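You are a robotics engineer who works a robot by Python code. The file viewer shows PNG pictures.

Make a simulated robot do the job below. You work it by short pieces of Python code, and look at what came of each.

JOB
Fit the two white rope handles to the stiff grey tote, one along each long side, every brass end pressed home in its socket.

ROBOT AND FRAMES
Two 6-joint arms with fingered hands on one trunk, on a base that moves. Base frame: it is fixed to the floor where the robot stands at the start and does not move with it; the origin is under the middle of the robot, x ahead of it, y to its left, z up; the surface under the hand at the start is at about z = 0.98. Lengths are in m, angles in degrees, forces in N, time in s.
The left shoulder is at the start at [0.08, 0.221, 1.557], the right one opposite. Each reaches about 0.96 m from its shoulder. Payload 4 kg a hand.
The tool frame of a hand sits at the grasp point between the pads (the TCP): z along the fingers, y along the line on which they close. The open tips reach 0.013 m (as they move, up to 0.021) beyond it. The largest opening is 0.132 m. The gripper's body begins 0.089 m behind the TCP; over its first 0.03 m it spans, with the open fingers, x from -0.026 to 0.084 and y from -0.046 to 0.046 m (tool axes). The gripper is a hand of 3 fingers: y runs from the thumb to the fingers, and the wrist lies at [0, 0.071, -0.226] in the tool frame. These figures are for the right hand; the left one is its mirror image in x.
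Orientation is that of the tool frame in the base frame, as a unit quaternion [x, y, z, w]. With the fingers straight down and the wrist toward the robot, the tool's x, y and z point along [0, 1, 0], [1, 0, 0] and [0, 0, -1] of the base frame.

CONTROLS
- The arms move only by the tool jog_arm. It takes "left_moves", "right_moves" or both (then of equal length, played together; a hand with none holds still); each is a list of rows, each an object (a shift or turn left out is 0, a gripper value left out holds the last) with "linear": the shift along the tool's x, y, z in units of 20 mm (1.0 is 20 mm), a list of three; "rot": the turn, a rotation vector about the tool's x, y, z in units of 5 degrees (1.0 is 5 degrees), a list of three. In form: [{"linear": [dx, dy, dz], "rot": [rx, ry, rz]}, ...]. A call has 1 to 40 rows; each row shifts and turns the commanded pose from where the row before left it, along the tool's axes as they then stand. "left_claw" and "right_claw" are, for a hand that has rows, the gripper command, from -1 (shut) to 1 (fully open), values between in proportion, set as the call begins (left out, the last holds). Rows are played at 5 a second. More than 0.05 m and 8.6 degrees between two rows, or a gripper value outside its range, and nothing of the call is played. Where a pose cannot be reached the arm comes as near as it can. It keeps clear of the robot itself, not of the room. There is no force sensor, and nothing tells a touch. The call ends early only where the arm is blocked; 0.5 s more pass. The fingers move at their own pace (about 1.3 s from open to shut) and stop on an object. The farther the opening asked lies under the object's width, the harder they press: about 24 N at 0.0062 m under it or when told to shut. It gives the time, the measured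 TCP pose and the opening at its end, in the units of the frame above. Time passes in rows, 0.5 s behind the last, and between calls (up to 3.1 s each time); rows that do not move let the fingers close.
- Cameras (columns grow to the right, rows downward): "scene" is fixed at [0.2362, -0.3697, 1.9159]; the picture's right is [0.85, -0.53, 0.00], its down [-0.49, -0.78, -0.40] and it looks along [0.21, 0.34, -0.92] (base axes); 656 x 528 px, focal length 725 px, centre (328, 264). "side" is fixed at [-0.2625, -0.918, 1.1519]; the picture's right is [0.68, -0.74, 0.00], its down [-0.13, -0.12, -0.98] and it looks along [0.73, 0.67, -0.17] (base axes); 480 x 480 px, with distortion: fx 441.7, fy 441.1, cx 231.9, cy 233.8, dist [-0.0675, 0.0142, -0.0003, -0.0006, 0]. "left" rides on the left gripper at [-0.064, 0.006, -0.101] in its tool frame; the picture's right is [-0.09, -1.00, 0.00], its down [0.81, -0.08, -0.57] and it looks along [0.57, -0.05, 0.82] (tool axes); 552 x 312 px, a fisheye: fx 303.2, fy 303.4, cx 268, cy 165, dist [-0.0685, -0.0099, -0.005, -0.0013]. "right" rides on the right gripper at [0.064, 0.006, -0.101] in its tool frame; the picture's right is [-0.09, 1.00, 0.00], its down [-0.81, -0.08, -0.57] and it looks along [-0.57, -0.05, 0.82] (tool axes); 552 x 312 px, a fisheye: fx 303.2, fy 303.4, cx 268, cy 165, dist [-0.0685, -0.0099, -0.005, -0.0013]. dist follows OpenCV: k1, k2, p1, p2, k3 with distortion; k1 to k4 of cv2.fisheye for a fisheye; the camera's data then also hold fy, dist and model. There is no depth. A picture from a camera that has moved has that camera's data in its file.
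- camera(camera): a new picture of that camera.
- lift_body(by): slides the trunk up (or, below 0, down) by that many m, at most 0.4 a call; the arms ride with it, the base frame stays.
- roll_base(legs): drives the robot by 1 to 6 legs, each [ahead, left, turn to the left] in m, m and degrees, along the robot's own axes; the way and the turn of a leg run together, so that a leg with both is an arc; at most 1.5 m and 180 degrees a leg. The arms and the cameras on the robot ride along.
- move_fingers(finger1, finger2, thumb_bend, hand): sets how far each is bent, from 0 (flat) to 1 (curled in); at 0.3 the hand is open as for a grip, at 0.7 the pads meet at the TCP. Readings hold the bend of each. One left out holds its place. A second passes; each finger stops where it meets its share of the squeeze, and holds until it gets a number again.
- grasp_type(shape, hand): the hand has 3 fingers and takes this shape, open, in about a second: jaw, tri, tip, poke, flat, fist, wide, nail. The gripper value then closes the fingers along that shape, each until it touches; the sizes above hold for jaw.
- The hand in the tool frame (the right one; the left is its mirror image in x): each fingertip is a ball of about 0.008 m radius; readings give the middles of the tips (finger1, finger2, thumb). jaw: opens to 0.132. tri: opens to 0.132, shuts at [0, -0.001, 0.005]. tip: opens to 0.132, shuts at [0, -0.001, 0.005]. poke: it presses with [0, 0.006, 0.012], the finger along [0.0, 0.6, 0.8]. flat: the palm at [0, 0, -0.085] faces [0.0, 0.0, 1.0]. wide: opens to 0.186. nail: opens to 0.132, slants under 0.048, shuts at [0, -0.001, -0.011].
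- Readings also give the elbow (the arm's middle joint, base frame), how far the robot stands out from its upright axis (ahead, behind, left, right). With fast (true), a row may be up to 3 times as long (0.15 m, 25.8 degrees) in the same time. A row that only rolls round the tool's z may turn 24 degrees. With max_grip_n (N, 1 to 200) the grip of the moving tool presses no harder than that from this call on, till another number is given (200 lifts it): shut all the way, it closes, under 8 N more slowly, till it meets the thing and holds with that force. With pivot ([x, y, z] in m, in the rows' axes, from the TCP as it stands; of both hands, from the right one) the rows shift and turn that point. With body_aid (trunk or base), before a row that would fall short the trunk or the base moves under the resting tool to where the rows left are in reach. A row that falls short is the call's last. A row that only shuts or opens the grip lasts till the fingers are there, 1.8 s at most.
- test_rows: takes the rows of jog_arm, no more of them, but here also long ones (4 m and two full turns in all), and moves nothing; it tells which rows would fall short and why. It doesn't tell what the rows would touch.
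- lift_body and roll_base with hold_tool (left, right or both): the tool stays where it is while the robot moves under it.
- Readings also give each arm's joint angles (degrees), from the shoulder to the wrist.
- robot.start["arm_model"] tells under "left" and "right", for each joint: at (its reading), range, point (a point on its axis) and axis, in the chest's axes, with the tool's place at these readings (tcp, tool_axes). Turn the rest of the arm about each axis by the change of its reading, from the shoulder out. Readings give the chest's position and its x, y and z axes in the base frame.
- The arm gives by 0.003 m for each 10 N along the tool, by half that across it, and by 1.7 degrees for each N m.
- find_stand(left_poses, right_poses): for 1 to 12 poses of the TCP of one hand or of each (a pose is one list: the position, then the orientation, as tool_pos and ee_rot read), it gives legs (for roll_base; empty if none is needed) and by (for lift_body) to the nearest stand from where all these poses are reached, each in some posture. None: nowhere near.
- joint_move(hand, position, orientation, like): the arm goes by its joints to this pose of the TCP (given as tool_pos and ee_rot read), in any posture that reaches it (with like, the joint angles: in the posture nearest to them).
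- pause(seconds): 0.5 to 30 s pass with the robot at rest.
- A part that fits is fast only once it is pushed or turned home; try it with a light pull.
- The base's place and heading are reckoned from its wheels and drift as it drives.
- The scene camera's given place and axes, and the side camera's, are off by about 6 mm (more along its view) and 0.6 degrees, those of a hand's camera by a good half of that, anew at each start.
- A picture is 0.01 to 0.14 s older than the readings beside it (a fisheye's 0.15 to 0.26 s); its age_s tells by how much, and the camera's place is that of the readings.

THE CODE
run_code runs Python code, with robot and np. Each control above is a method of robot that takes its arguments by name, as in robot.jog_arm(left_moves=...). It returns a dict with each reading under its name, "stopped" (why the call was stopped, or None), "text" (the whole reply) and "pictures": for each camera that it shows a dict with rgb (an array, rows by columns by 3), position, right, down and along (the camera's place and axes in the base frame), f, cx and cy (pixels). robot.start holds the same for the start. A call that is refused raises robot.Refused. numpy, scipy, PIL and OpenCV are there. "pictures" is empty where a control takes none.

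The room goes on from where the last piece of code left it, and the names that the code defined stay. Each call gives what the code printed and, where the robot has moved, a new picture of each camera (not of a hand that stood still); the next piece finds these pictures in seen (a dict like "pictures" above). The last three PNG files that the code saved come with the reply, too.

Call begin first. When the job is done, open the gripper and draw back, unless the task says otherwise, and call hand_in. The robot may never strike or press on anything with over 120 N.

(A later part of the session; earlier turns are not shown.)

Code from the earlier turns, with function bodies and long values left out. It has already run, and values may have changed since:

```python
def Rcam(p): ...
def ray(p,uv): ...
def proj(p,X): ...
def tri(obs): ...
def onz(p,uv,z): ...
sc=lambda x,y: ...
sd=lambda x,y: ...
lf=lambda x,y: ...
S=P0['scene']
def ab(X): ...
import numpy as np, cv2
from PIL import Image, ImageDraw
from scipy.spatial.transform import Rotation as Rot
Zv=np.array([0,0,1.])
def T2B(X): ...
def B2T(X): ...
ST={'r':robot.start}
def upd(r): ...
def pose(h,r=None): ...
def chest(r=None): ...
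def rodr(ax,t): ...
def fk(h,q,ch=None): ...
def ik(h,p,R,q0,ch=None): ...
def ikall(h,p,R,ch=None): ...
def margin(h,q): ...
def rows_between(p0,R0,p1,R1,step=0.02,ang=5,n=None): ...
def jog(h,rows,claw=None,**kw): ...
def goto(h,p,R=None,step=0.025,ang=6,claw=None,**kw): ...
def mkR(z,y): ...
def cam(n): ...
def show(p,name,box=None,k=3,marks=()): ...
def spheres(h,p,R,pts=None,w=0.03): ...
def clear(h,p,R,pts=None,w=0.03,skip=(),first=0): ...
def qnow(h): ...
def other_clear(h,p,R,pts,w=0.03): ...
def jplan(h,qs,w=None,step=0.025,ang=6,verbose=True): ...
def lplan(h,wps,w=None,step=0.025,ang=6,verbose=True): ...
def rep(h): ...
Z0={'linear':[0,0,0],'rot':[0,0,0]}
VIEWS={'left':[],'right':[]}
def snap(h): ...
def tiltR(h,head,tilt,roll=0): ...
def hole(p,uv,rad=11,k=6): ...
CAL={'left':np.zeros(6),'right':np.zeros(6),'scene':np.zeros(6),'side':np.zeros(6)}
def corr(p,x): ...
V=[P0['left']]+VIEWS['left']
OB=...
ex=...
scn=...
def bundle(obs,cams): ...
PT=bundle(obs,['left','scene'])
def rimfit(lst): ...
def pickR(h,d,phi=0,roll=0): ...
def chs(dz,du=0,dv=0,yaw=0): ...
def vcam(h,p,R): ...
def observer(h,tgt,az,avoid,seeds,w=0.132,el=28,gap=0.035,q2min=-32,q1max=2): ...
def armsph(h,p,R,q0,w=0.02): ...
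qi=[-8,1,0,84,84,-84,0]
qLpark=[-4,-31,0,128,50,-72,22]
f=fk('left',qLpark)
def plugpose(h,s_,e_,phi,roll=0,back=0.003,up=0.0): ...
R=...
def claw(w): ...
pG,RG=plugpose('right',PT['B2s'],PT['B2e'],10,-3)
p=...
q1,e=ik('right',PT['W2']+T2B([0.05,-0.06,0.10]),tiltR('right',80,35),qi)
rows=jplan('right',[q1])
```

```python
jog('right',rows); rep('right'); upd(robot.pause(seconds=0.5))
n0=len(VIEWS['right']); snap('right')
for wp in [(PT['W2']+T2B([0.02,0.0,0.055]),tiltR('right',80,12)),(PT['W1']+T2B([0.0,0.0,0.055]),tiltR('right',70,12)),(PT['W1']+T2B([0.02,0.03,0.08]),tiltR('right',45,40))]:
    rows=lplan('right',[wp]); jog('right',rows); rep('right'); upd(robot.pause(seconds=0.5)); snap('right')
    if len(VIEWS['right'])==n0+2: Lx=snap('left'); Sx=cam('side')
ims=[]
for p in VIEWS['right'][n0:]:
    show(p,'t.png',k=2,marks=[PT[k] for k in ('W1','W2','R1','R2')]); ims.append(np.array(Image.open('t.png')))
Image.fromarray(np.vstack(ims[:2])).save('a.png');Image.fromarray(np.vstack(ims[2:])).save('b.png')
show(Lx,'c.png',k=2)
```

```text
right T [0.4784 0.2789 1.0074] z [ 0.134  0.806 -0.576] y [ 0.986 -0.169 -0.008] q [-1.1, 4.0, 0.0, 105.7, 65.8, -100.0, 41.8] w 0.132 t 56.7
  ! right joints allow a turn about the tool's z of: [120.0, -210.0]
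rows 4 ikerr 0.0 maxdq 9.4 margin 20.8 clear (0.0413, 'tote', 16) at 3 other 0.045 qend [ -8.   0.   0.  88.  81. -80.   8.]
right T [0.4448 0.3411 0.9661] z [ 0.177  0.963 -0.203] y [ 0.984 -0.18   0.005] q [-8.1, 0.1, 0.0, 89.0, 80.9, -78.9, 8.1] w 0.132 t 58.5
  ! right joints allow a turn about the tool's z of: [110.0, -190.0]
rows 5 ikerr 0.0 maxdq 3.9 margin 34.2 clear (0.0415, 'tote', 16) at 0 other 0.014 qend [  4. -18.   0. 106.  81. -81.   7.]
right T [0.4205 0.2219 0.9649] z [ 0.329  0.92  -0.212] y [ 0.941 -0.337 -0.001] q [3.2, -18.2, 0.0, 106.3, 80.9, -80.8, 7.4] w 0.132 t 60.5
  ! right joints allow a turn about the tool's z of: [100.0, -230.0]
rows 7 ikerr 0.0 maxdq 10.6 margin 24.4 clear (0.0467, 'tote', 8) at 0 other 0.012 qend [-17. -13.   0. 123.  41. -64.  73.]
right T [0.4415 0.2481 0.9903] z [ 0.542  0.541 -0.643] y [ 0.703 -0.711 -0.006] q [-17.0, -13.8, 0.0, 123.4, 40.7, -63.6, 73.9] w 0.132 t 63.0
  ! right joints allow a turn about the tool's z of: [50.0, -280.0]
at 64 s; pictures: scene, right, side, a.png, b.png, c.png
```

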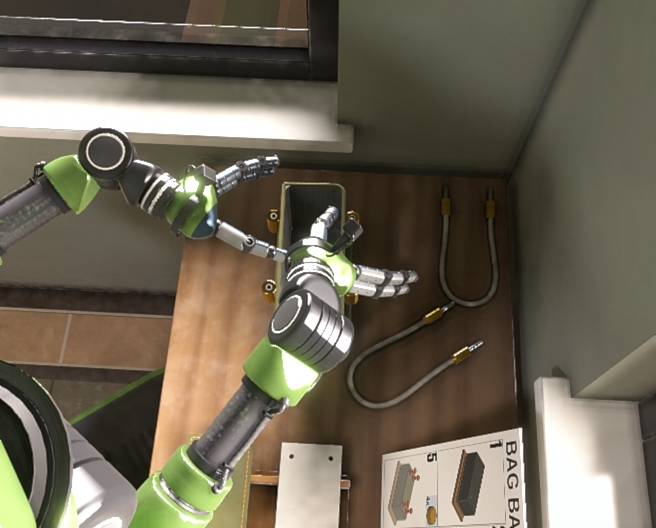

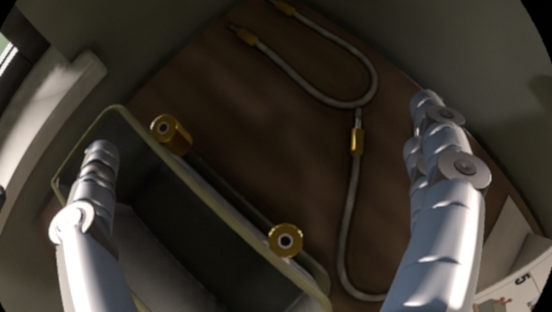

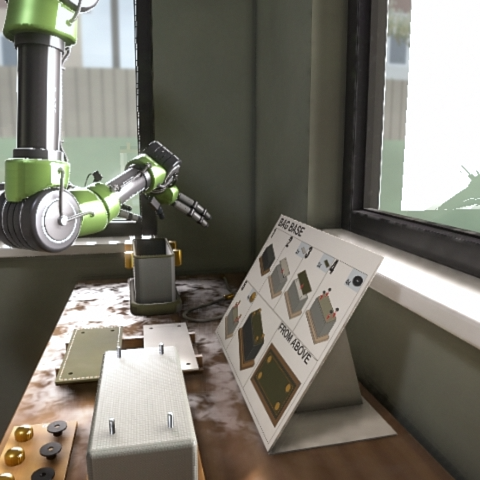

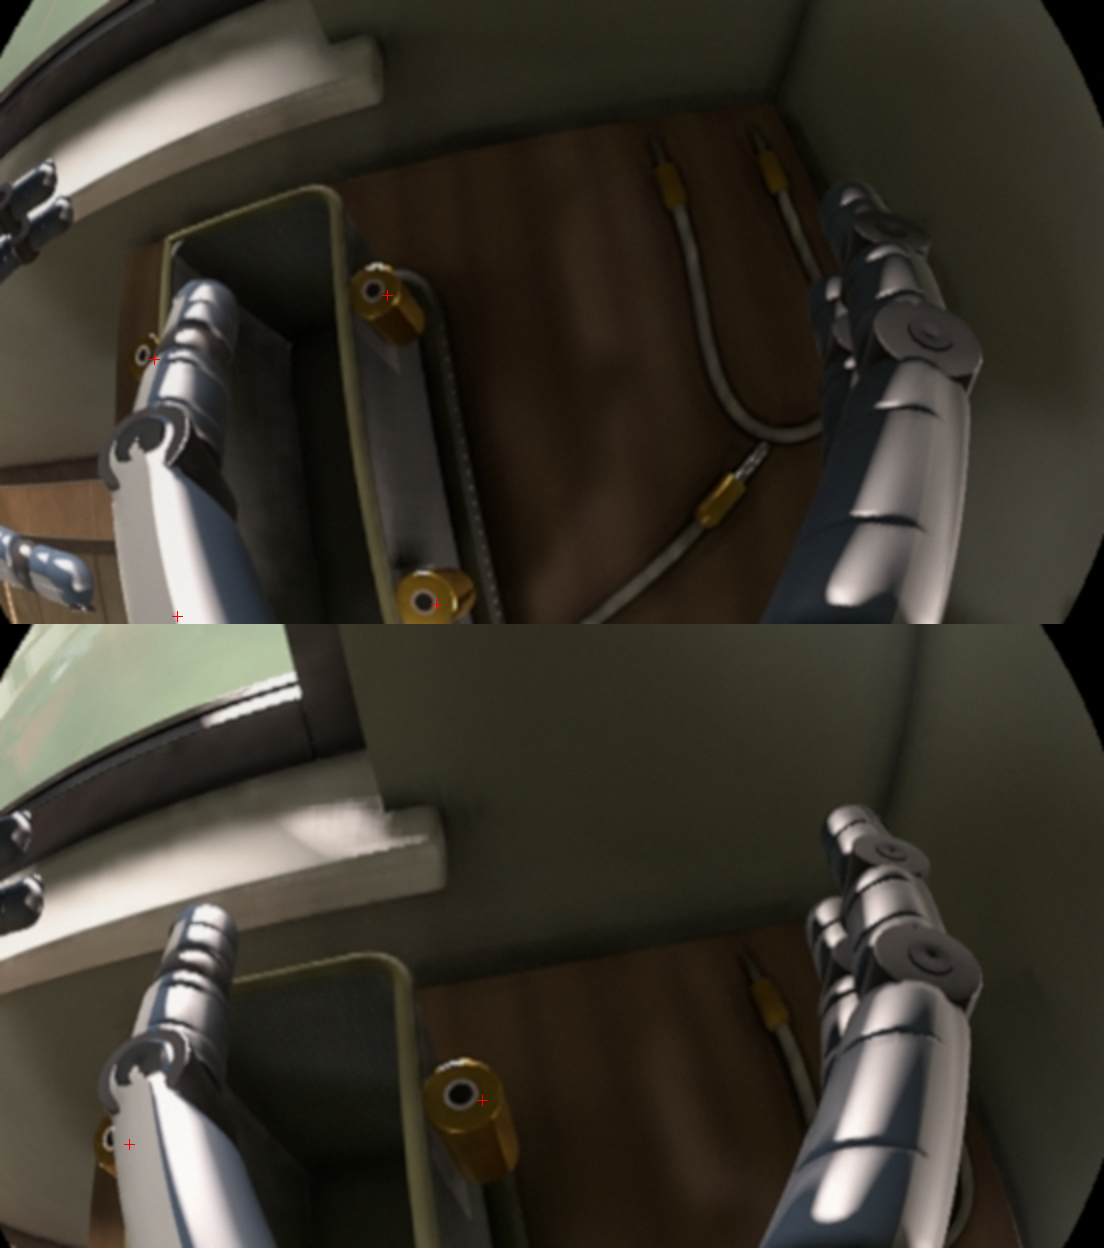

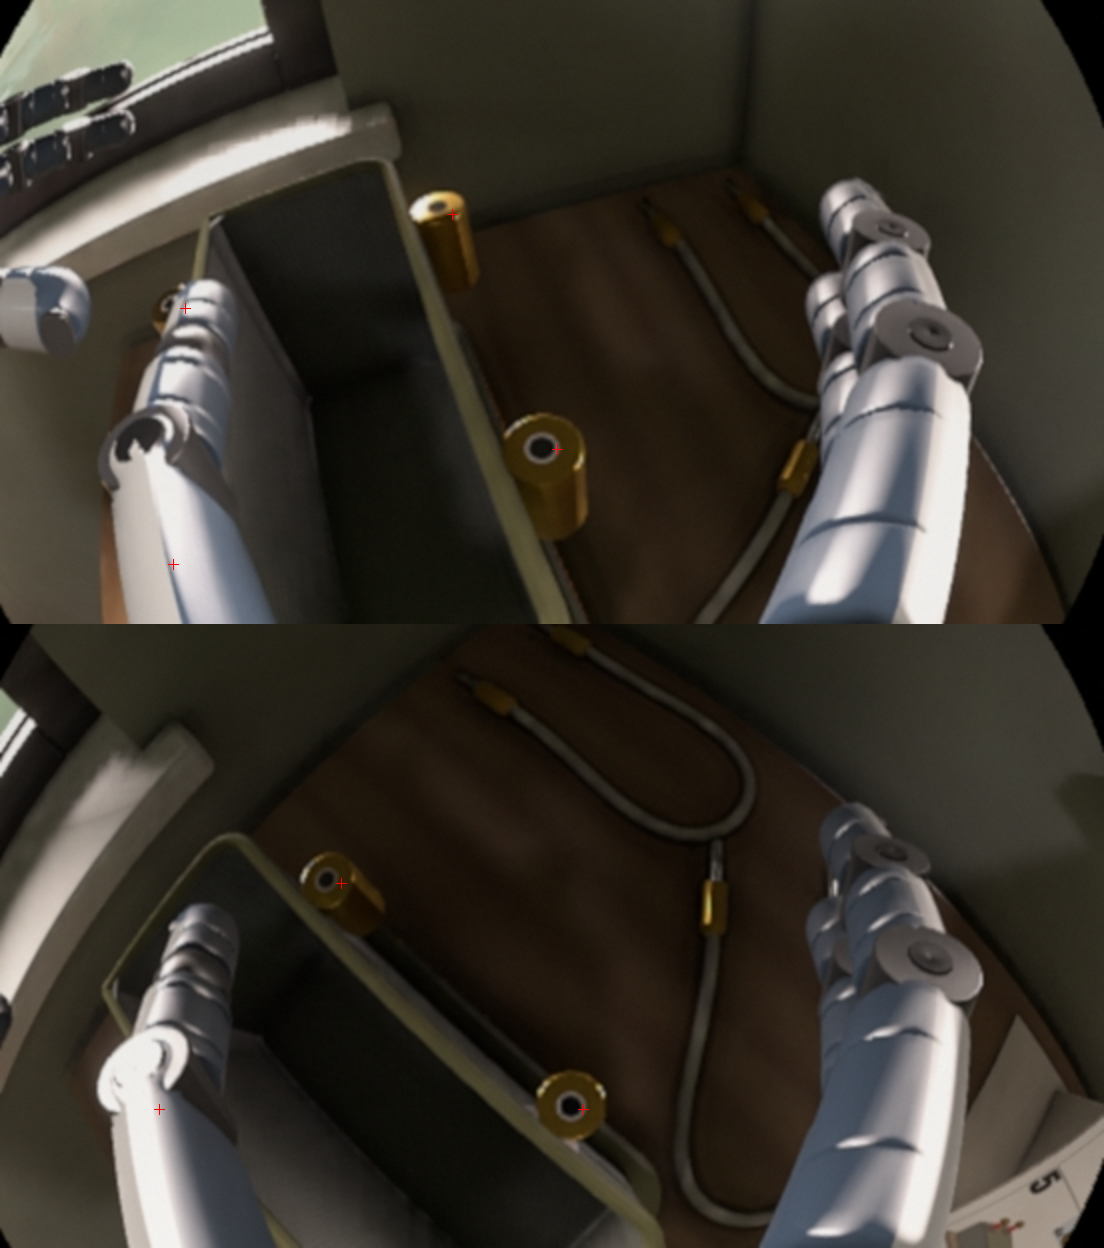

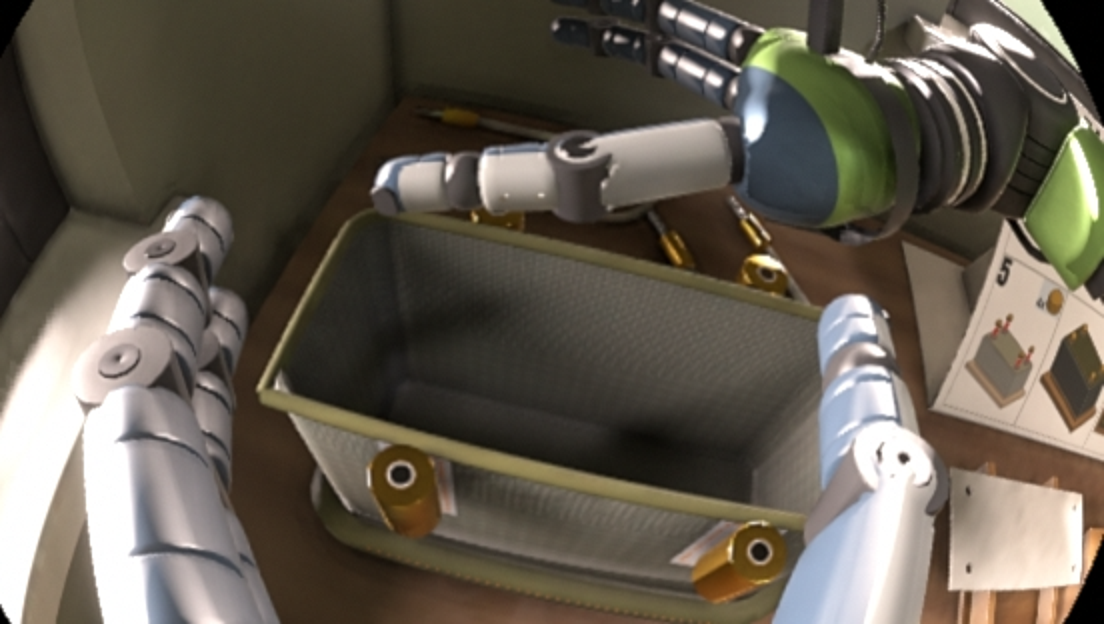

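```python
VR=VIEWS['right']; h2=lambda x,y:(x/2-0.5,y/2-0.5)
OB['right']=[(VR[n0],{'W2':h2(373,290),'W1':h2(423,601),'R2':h2(142,356)}),
(VR[n0+1],{'W2':h2(460,1094-624)}),
(VR[n0+2],{'W2':h2(438,206),'W1':h2(541,447)}),
(VR[n0+3],{'W2':h2(326,880-624),'W1':h2(570,1106-624)})]
OB['left'].append((Lx,{'R2':h2(400,473),'R1':h2(759,551),'W1':h2(765,274)}))
for p,o in OB['right']+OB['left'][-1:]:
    for k in o:
        c,sz=hole(p,o[k]); print(k,np.round(o[k],1),c.round(2),np.round(sz,1)); o[k]=c
exr=[(VR[2],{'B2t':lf(648,488),'B1t':lf(938,448)}),(VR[3],{'B2t':lf(789,438)}),(VR[n0],{'B1t':h2(763,448)}),(VR[n0+3],{'B1t':h2(717,846-624)}),(VR[0],{'B2t':lf(762,92),'B1t':lf(929,73)})]
exl=[(V[1],{'B2t':lf(980,111),'B1t':lf(857,159)}),(V[2],{'B2t':lf(992,39),'B1t':lf(866,78)}),(V[4],{'B2t':lf(1235,308),'B1t':lf(1095,291)})]
obs=[('left',p,o,0.6) for p,o in OB['left']]+[('left',p,o,1.2) for p,o in ex+exl]+[('scene',S,scn,0.5)]+[('right',p,o,0.6) for p,o in OB['right']]+[('right',p,o,1.0) for p,o in exr]
PT=bundle(obs,['left','right','scene'])
for cn in ('left','right'):
    for p,o in OB[cn]:
        print(cn,{k:(proj(corr(p,CAL[cn]),PT[k])-o[k]).round(1).tolist() for k in o})
p=VR[3]; pt,Rt=p['tool']
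show(corr(p,CAL['right']),'a.png',k=3,marks=[PT[k] for k in PT if k[0]=='B']+[pt+Rt@np.array(t) for t in p['tips']])
```

```text
W2 [186.  144.5] [186.09 144.71] [6.2 7.3]
W1 [211. 300.] [211.56 300.65] [8.1 9.2]
R2 [ 70.5 177.5] [ 70.67 177.7 ] [2.9 5. ]
W2 [229.5 234.5] [229.86 234.68] [ 9.9 12.3]
W2 [218.5 102.5] [218.09 102.71] [5.1 8.9]
W1 [270. 223.] [270.43 223.63] [10.6 12. ]
W2 [162.5 127.5] [162.65 127.37] [6.6 8.1]
W1 [284.5 240.5] [284.98 240.66] [ 9.4 10.2]
R2 [199.5 236. ] [199.87 236.83] [ 9.1 10.3]
R1 [379. 275.] [379.38 275.52] [8.5 9.4]
W1 [382.  136.5] [383.23 135.91] [5.3 6.9]
left [-0.3 -2.3  0.9] [0.12 0.19 0.22] sd [0.6 0.5 0.5] [0.11 0.12 0.12]
right [3.9 0.8 1.1] [-0.28  0.38  0.22] sd [0.7 0.7 0.7] [0.16 0.14 0.13]
scene [-2.7 -2.4 -2.5] [-0.1  -0.12  0.14] sd [4.  3.8 3.5] [0.19 0.2  0.17]
rms 0.5678413826715186 max 1.9400003621313053
A1e [0.593  0.4189 0.7731]
A1s [0.5943 0.4499 0.7746]
A2e [0.6719 0.4143 0.7731]
A2s [0.6731 0.4463 0.7745]
B1e [0.5496 0.2216 0.7701]
B1s [0.5761 0.2373 0.771 ]
B1t [0.5963 0.2505 0.7714]
B2e [0.5935 0.1553 0.7696]
B2s [0.6193 0.17   0.7707]
B2t [0.6389 0.184  0.7721]
R1 [0.2983 0.2215 0.9105]
R2 [0.3007 0.341  0.9108]
W1 [0.4215 0.2189 0.9107]
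W2 [0.4233 0.3388 0.9112]
left {'W2': [0.2, 0.3], 'R2': [-0.3, -0.1]}
left {'W2': [0.5, -0.3], 'W1': [0.4, -0.5], 'R2': [0.6, -0.5], 'R1': [0.2, -0.7]}
left {'W2': [-0.1, 0.3], 'W1': [0.1, -0.1], 'R2': [0.5, 0.3], 'R1': [0.3, -0.1]}
left {'W2': [-0.4, -0.4], 'R2': [-0.5, -0.6], 'R1': [-0.0, -0.2]}
left {'W2': [-0.6, -0.4], 'W1': [0.4, -0.4], 'R2': [-0.9, 0.1]}
left {'R2': [0.4, 0.6], 'R1': [-0.3, 0.4], 'W1': [-0.5, 1.2]}
right {'W2': [-0.5, 0.3], 'W1': [-0.1, 0.2], 'R2': [0.1, -0.3]}
right {'W2': [0.9, 0.1]}
right {'W2': [-0.0, 0.7], 'W1': [-0.4, -0.4]}
right {'W2': [-0.2, -0.0], 'W1': [0.0, -0.2]}
at 64 s; pictures: a.png
```

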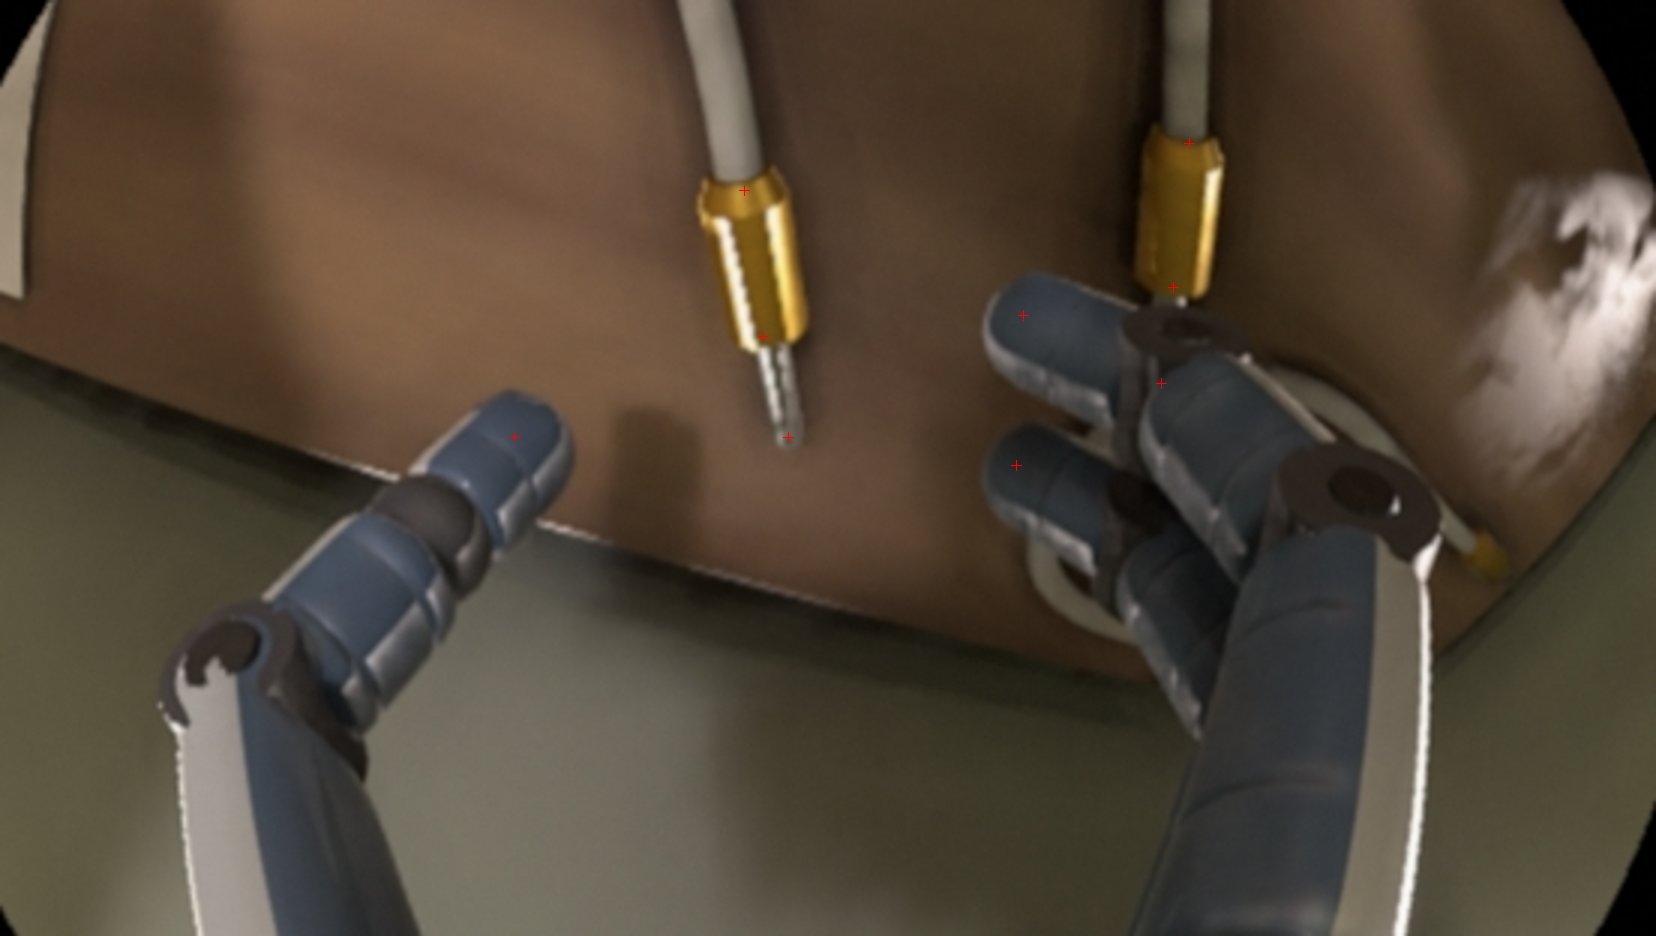

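```python
lib5=r'''
PROF=[(-0.004,0.0055),(0.0,0.0073),(0.027,0.0073),(0.027,0.003),(0.0505,0.003),(0.052,0.0015)]   # along the axis from the rear edge of the barrel's cylinder
def outline(p,S_,d):
    "S_: centre of the barrel's front face; d: toward the pin's tip"
    segs=[]; c=np.array(p['position']); n=np.cross(d,S_-c); n/=np.linalg.norm(n); m=np.cross(n,d)
    for sg in (1,-1): segs.append([S_+d*(t-0.027)+sg*n*r for t,r in PROF])
    for t,r in (PROF[1],PROF[2],PROF[4]):
        segs.append([S_+d*(t-0.027)+r*(n*np.cos(x)+m*np.sin(x)) for x in np.linspace(0,2*np.pi,25)])
    return segs
def circle(C,r): return [C+r*np.array([np.cos(x),np.sin(x),0]) for x in np.linspace(0,2*np.pi,25)]
def zoom(p,ctr,half=40,k=8,segs=(),marks=(),gain=1.0):
    uv=proj(p,ctr) if len(ctr)==3 else np.array(ctr); x0,y0=int(uv[0]-half),int(uv[1]-half)
    im=Image.fromarray(p['rgb']).crop((x0,y0,x0+2*half,y0+2*half)).resize((2*half*k,2*half*k),Image.BICUBIC)
    if gain!=1: im=Image.fromarray((255*(np.array(im)/255.)**(1/gain)).astype(np.uint8))
    d=ImageDraw.Draw(im); f=lambda X:tuple((proj(p,X)+0.5-[x0,y0])*k)
    for sg in segs: d.line([f(X) for X in sg],fill=(0,255,80))
    for m in marks:
        x,y=f(m); d.line((x-6,y,x+6,y),fill=(255,0,0)); d.line((x,y-6,x,y+6),fill=(255,0,0))
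    return np.array(im),(lambda x,y:np.array([x0+x/k-0.5,y0+y/k-0.5]))
def snapc(h): return corr(snap(h),CAL[h]) if h in('left','right') else corr(cam(h),CAL[h])
def save(name,*ims):
    H=max(i.shape[0] for i in ims); Image.fromarray(np.hstack([np.pad(i,((0,H-i.shape[0]),(0,0),(0,0))) for i in ims])).save(name)
def tips(h):
    p,R=pose(h); return [p+R@np.array(t) for t in ST['r'][h+'_fingertips']]
unit=lambda x:np.array(x,float)/np.linalg.norm(x)
'''
exec(lib5)
qP=[-13.8,15.9,0,97.9,-41.6,-110.9,-85.9]
q1,e=ik('right',T2B([0.50,0.25,1.02]),tiltR('right',60,45),qnow('right')); print(q1,e)
rows=jplan('right',[q1,qP])
dB2=PT['B2t']-PT['B2e']; dB2[2]=0; dB2=unit(dB2); SB2=PT['B2s'].copy(); SB2[2]=0.771
ims=[zoom(corr(p,CAL['right']),SB2,55,6,outline(corr(p,CAL['right']),SB2,dB2))[0] for p in VR[2:4]]
save('a.png',*ims)
```

```text
[ -2.9458   1.3778   0.     115.6774  53.9154 -92.0933  64.0321] 1.355416526950537e-13
rows 34 min clear (0.0561, 'sillU', 9) at 34 start (0.0687, 'tote', 8) end (0.0561, 'sillU', 9) other 0.043
TCP path [[0.438, 0.249, 0.993], [0.51, 0.251, 1.018], [0.547, 0.256, 1.011], [0.566, 0.261, 1.003], [0.573, 0.258, 0.988], [0.573, 0.241, 0.97], [0.571, 0.206, 0.958]]
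at 64 s; pictures: a.png
```

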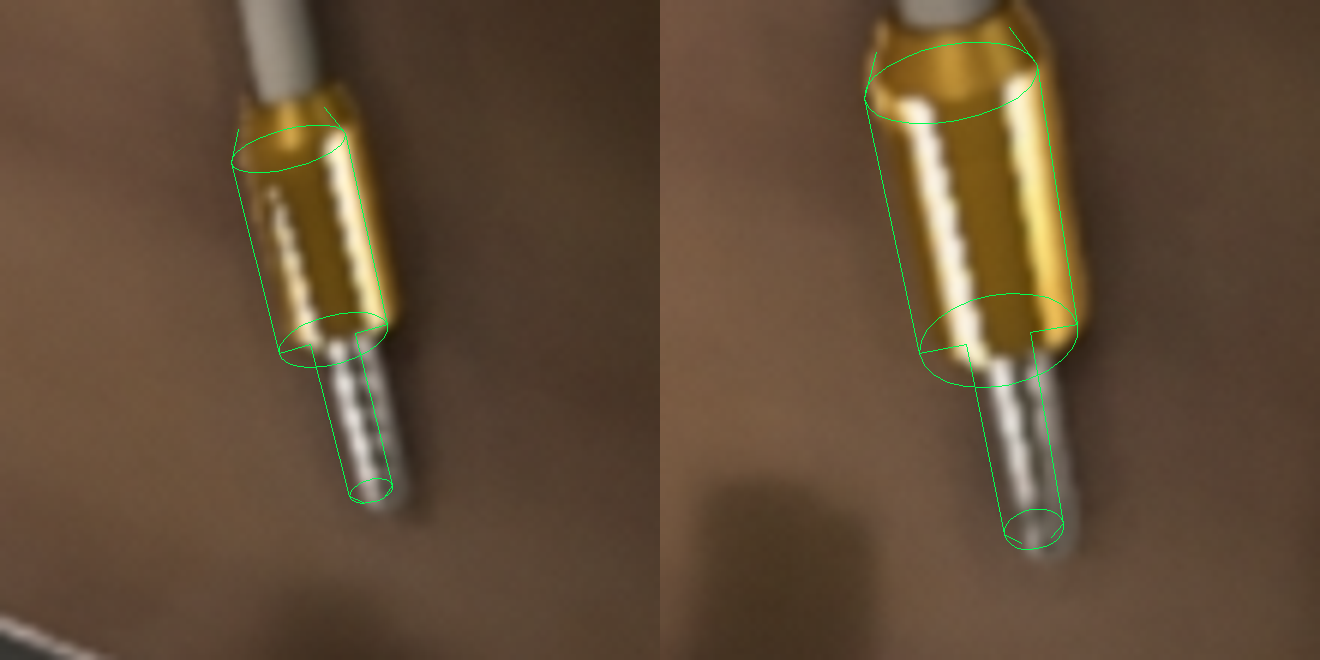

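```python
PROF[:]=[(-0.0045,0.0055),(0.0,0.0075),(0.027,0.0075),(0.027,0.003),(0.0535,0.003),(0.0555,0.0015)]
SB2=SB2-0.002*dB2+0.001*np.cross(Zv,dB2)
def grip_pose(h,S_,d,phi=10,roll=-3,back=0.0155,up=0.0):
    R=pickR(h,B2T(d),phi,roll); c=S_-d*back+np.array([0,0,up])
    return c-R[:,2]*0.0045,R
jog('right',rows); rep('right')
pG,RG=grip_pose('right',SB2,dB2,up=0.003)
rows=lplan('right',[(pG+[0,0,0.07],RG),(pG+[0,0,0.02],RG)],w=0.04); jog('right',rows,claw=claw(0.036)); upd(robot.pause(seconds=0.6)); rep('right')
p=snapc('right'); print(ST['r']['right_fingertips']); print(B2T(pG))
save('a.png',zoom(p,SB2,100,5,outline(p,SB2,dB2),tips('right'))[0])
```

```text
right T [0.5714 0.1699 0.9586] z [ 0.132  0.131 -0.983] y [-0.508  0.86   0.046] q [-13.9, 15.7, 0.0, 98.4, -41.6, -110.8, -86.1] w 0.132 t 70.9
  ! right joints allow a turn about the tool's z of: [0.0, -90.0]
rows 8 ikerr 0.0 maxdq 4.3 margin 8.0 clear (0.0211, 'table', 8) at 7 other 0.136 qend [-10.  17.   0.  70. -38. -86. -73.]
right T [0.603  0.1598 0.798 ] z [ 0.115  0.134 -0.984] y [-0.539  0.841  0.051] q [-10.0, 16.2, 0.0, 70.8, -38.2, -86.6, -73.4] w 0.0358 t 73.6
[[0.0121, 0.0266, 0.0046], [-0.0118, 0.026, 0.0057], [-0.0001, -0.0269, 0.0037]]
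[0.6034 0.1609 0.7784]
at 74 s; pictures: scene, right, side, a.png
```

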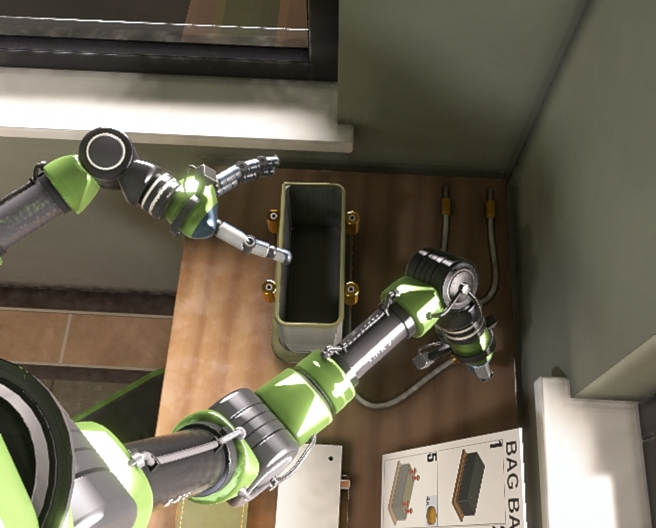

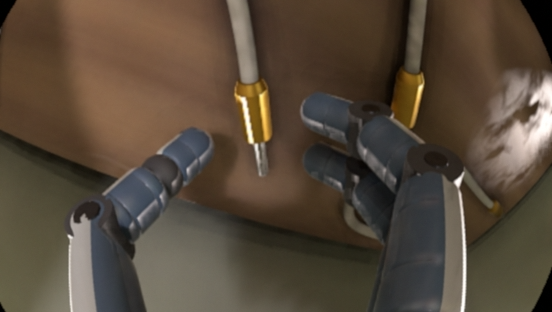

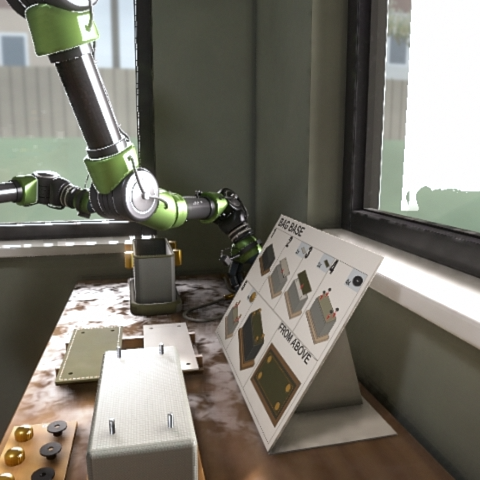

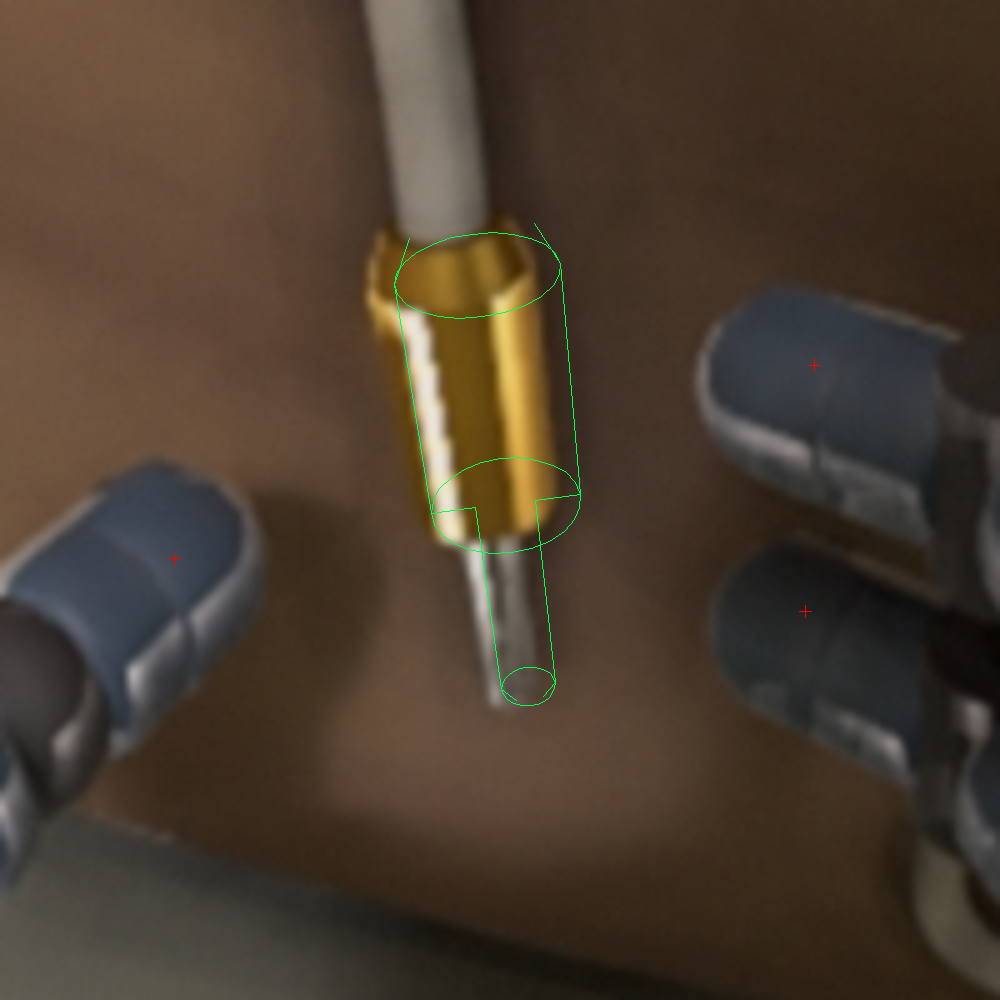

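```python
def shift(h,dB,n=1,claw=None,hold=0,**kw):
    p,R=pose(h); row={'linear':list(map(float,R.T@np.array(dB,float)/n/0.02)),'rot':[0,0,0]}
    return jog(h,[row]*n+[Z0]*hold,claw,**kw)
p0,R0=pose('right')
d=(pG-p0)-0.0015*np.cross(Zv,dB2); d[2]+=0.004
shift('right',d,3,hold=1); print(B2T(pose('right')[0]),ST['r']['right_fingertips'])
for i in range(4):
    shift('right',[0,0,-0.0015],1,hold=1); print(B2T(pose('right')[0]),ST['r']['right_fingertips'],ST['r']['right_bend'],[t[2].round(4) for t in tips('right')])
p=snapc('right')
save('a.png',zoom(p,SB2,100,5,outline(p,SB2,dB2),tips('right'))[0])
```

```text
[0.6057 0.1598 0.7828] [[0.0121, 0.0266, 0.0046], [-0.0118, 0.026, 0.0057], [-0.0001, -0.0269, 0.0037]]
[0.605  0.1613 0.7813] [[0.0121, 0.0266, 0.0046], [-0.0118, 0.026, 0.0057], [-0.0001, -0.0269, 0.0037]] [0.59, 0.59, 0.59] [np.float64(0.7761), np.float64(0.779), np.float64(0.7763)]
[0.6043 0.1605 0.7797] [[0.0121, 0.0266, 0.0046], [-0.0118, 0.026, 0.0057], [-0.0001, -0.0269, 0.0037]] [0.59, 0.59, 0.59] [np.float64(0.7745), np.float64(0.7774), np.float64(0.7747)]
[0.6036 0.1609 0.7805] [[0.0121, 0.0266, 0.0046], [-0.0118, 0.026, 0.0057], [-0.0001, -0.0269, 0.0037]] [0.59, 0.59, 0.59] [np.float64(0.7753), np.float64(0.7782), np.float64(0.7755)]
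[0.6027 0.1612 0.7778] [[0.0121, 0.0266, 0.0046], [-0.0118, 0.026, 0.0057], [-0.0001, -0.0269, 0.0037]] [0.59, 0.59, 0.59] [np.float64(0.7726), np.float64(0.7755), np.float64(0.7728)]
at 77 s; pictures: scene, right, side, a.png
```

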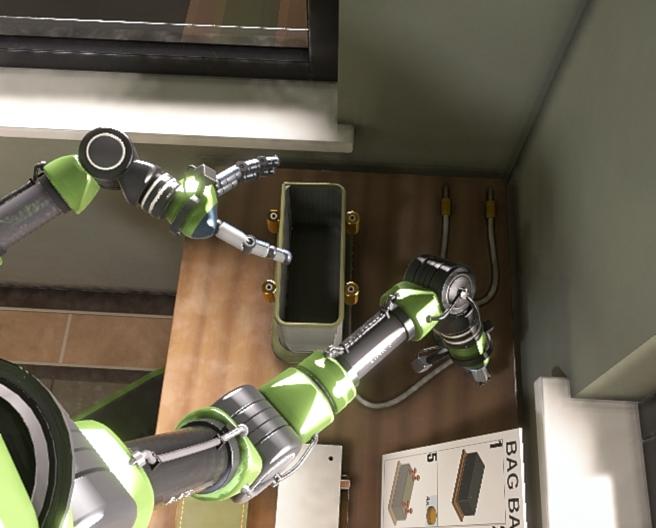

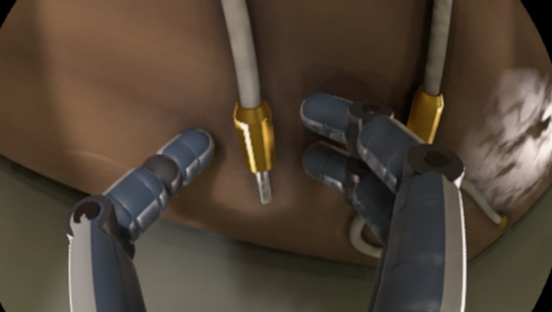

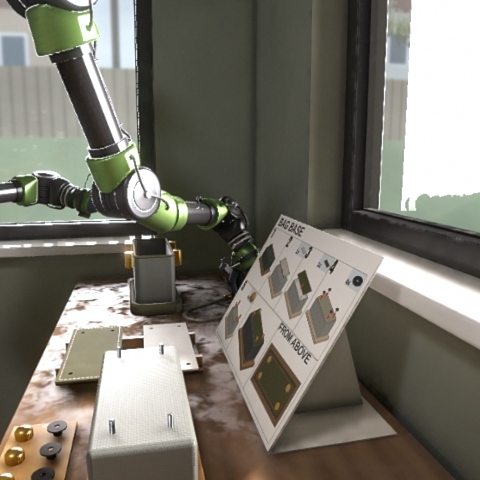

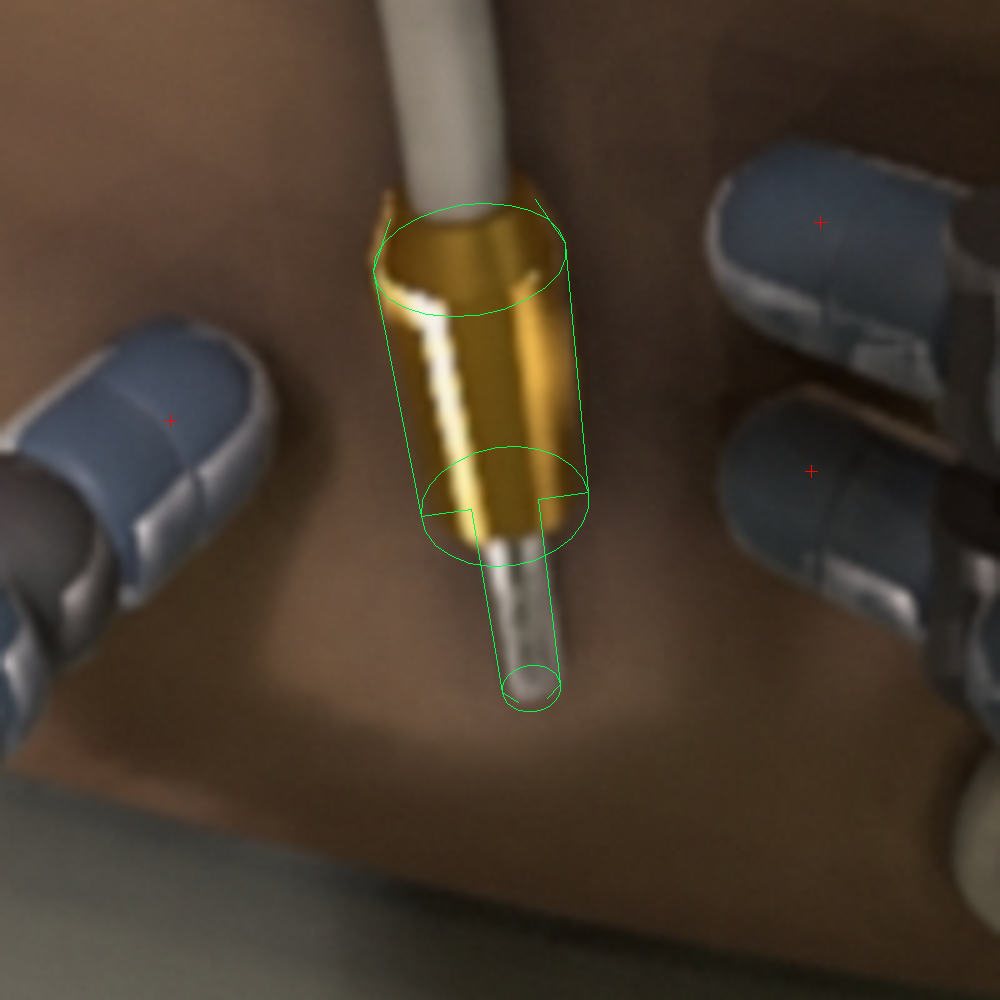

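```python
def track(p0,p1,uv,half=25,k=4,search=12):
    u,v=int(uv[0]),int(uv[1]); f=lambda p,hh:cv2.resize(p['rgb'][v-hh:v+hh,u-hh:u+hh],None,fx=k,fy=k,interpolation=cv2.INTER_CUBIC)
    m=cv2.matchTemplate(f(p1,half+search),f(p0,half),cv2.TM_CCOEFF_NORMED); _,mx,_,loc=cv2.minMaxLoc(m)
    return np.array(loc)/k-search,round(mx,3)
prev=p; uv=proj(p,SB2-0.015*dB2)
shift('right',-0.001*dB2,1)
for i in range(5):
    shift('right',[0,0,-0.0012],1,hold=2); pp=snapc('right')
    sh,mx=track(prev,pp,uv,half=30)
    print(B2T(pose('right')[0]),'plug',sh,mx,'f1',track(p,pp,(322,110),half=16)[0],'th',track(p,pp,(195,148),half=16)[0],ST['r']['right_fingertips'])
    prev=pp
    if i>0 and sh[1]<1.0: break
save('a.png',zoom(pp,SB2,100,5,outline(pp,SB2,dB2),tips('right'))[0])
```

```text
[0.6042 0.1593 0.7764] plug [1.75 3.25] 0.989 f1 [0. 0.] th [0.5  0.25] [[0.0121, 0.0266, 0.0046], [-0.0118, 0.026, 0.0057], [-0.0001, -0.0269, 0.0037]]
[0.6041 0.1595 0.7761] plug [0.5 0.5] 0.991 f1 [0.25 0.  ] th [0.75 0.25] [[0.0121, 0.0266, 0.0046], [-0.0118, 0.026, 0.0057], [-0.0001, -0.0269, 0.0037]]
at 79 s; pictures: scene, side, a.png
```

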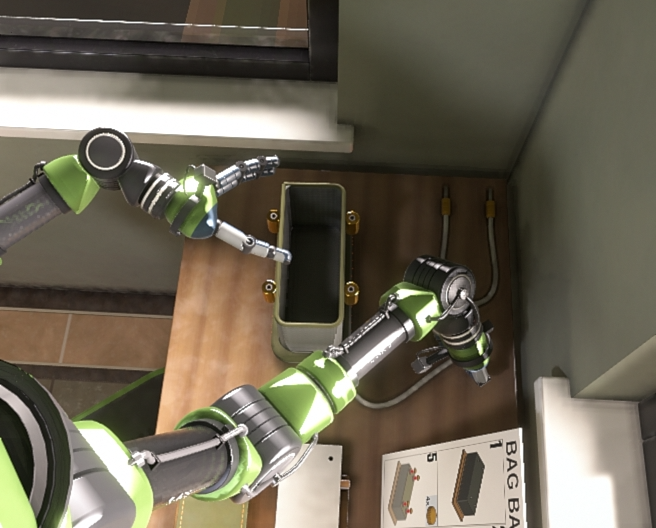

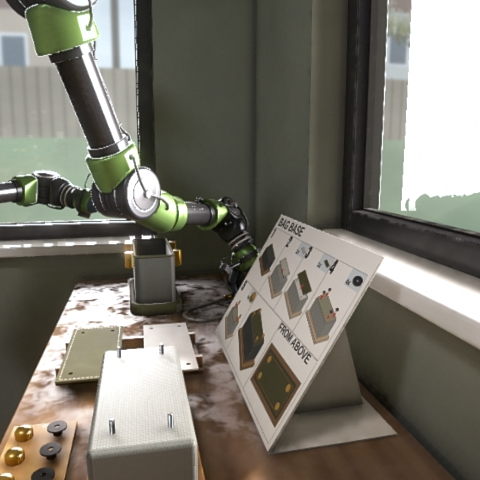

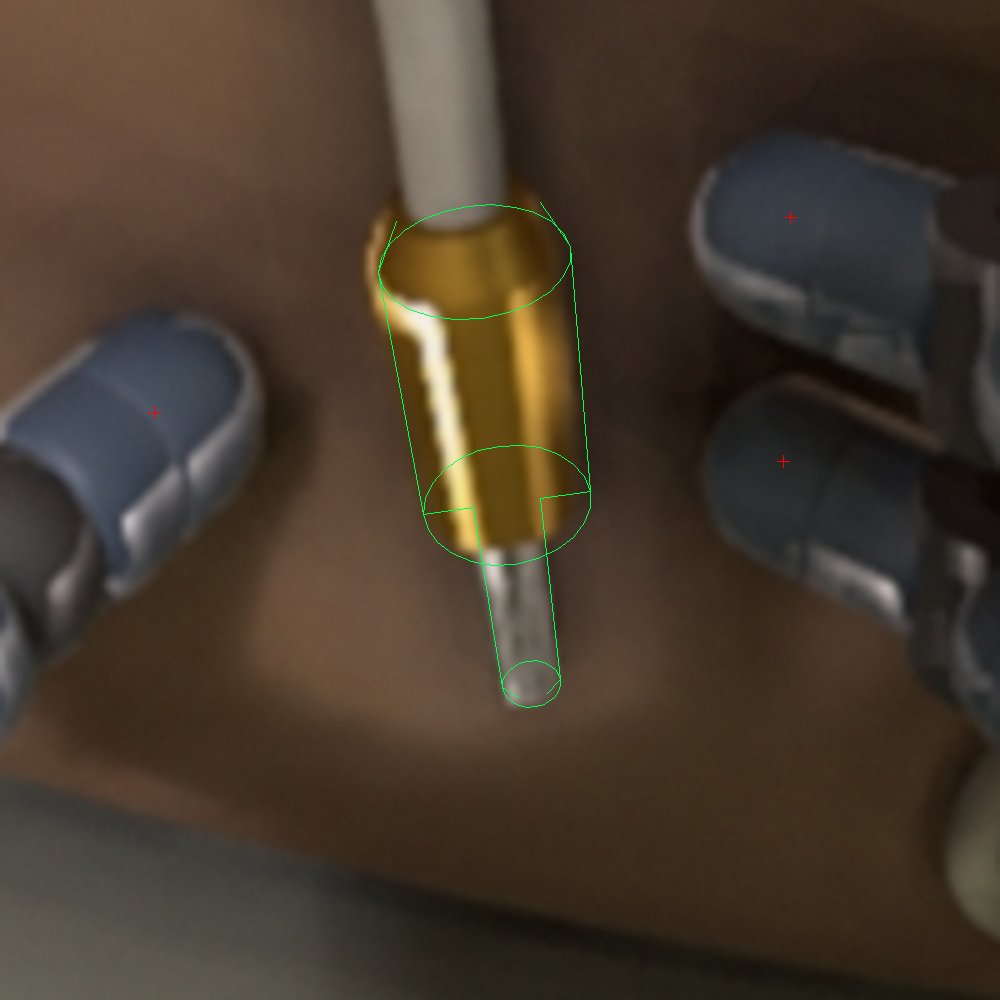

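```python
shift('right',[0,0,0.0008],1)
r=jog('right',[Z0]*3,claw=-1,max_grip_n=6); print(r['right_grip_width'],r['right_fingertips'],r['right_bend'])
r=jog('right',[Z0]*4); print(r['right_grip_width'],r['right_fingertips'],r['right_bend']); p1=snapc('right')
r=jog('right',[Z0]*4,claw=-1,max_grip_n=20); print(r['right_grip_width'],r['right_fingertips'],r['right_bend']); p2=snapc('right')
r=shift('right',[0,0,0.02],4,hold=2); print(r['right_grip_width'],r['right_fingertips'],r['right_bend']); p3=snapc('right'); rep('right')
save('a.png',*[zoom(q,(262,140),70,4)[0] for q in (p1,p2,p3)])
```

```text
0.0093 [[0.0118, 0.0124, 0.0052], [-0.0117, 0.0121, 0.0055], [0.0, -0.0139, 0.0048]] [0.67, 0.68, 0.67]
0.0093 [[0.0118, 0.0124, 0.0052], [-0.0117, 0.0121, 0.0055], [0.0, -0.0139, 0.0048]] [0.67, 0.68, 0.67]
0.0094 [[0.0118, 0.0124, 0.0052], [-0.0121, 0.0109, 0.005], [0.0002, -0.0132, 0.0041]] [0.67, 0.68, 0.67]
0.0001 [[0.0124, 0.0018, 0.003], [-0.0115, 0.0019, 0.0035], [-0.0002, -0.0028, 0.0002]] [0.73, 0.73, 0.75]
right T [0.6042 0.1606 0.7946] z [ 0.115  0.131 -0.985] y [-0.539  0.841  0.049] q [-10.0, 16.5, 0.0, 69.8, -38.2, -86.1, -73.0] w 0.0001 t 84.8
  ! right joints allow a turn about the tool's z of: [260.0, -80.0]
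at 85 s; pictures: scene, right, side, a.png
```

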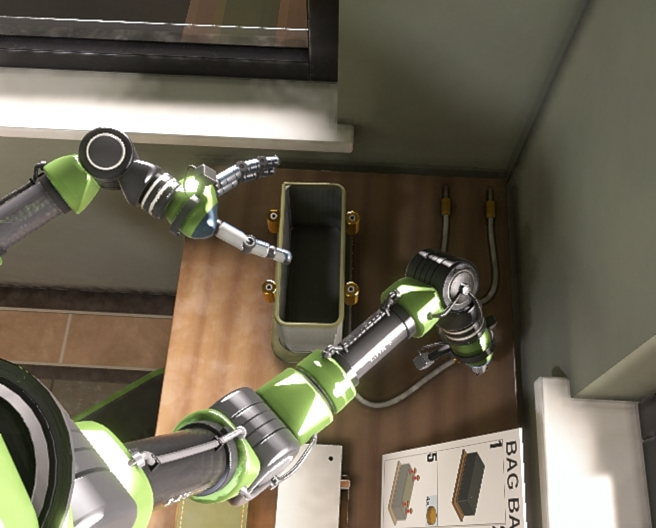

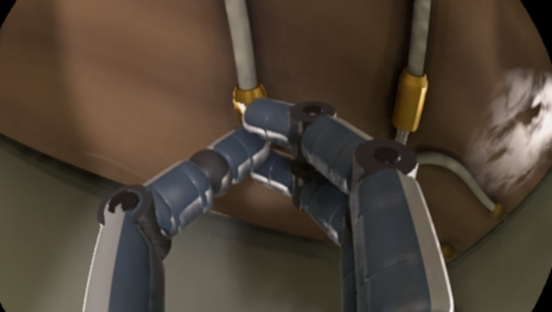

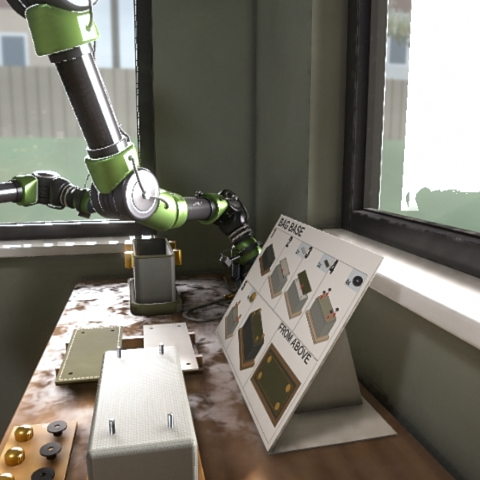

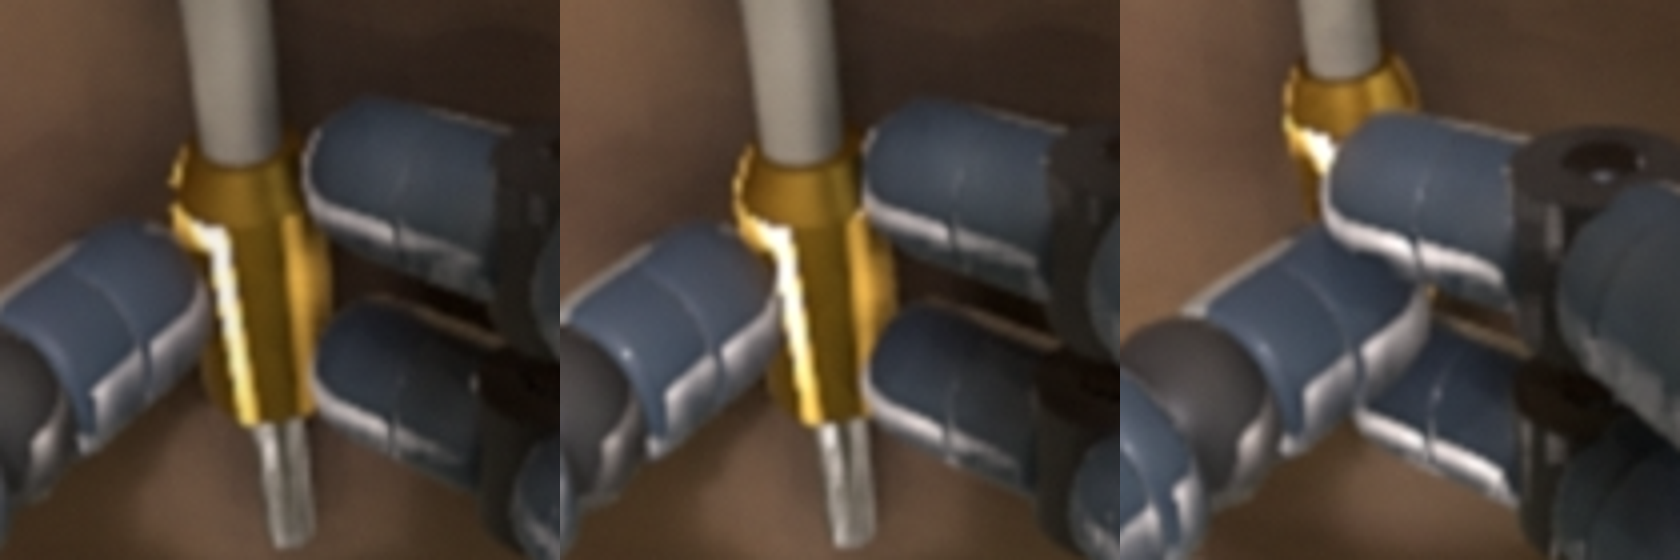

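```python
shift('right',[0,0,0.025],2)
r=upd(robot.grasp_type(shape='nail',hand='right'))
pG,RG=grip_pose('right',SB2,dB2,phi=0,roll=0)
rows=lplan('right',[(pG+[0,0,0.025],RG)],w=0.03); r=jog('right',rows+[Z0]*3,claw=claw(0.026)); rep('right')
print(r['right_fingertips'],r['right_bend']); 
p=snapc('right'); Lq=snapc('left')
save('a.png',zoom(p,(262,140),110,4,outline(p,SB2,dB2),tips('right'))[0])
```

```text
rows 2 ikerr 0.0 maxdq 8.5 margin 23.2 clear (0.0245, 'table', 0) at 1 other 0.132 qend [-10.  25.   0.  58. -39. -92. -77.]
right T [0.6048 0.1617 0.8014] z [ 0.003  0.002 -1.   ] y [-0.536  0.844  0.   ] q [-10.5, 23.7, 0.0, 60.1, -39.1, -92.2, -77.2] w 0.0311 t 88.4
  ! right joints allow a turn about the tool's z of: [260.0, -80.0]
[[0.0117, 0.0237, -0.0101], [-0.0115, 0.0234, -0.0103], [-0.0002, -0.0264, -0.0106]] [0.65, 0.65, 0.48]
at 88 s; pictures: scene, right, side, a.png
```

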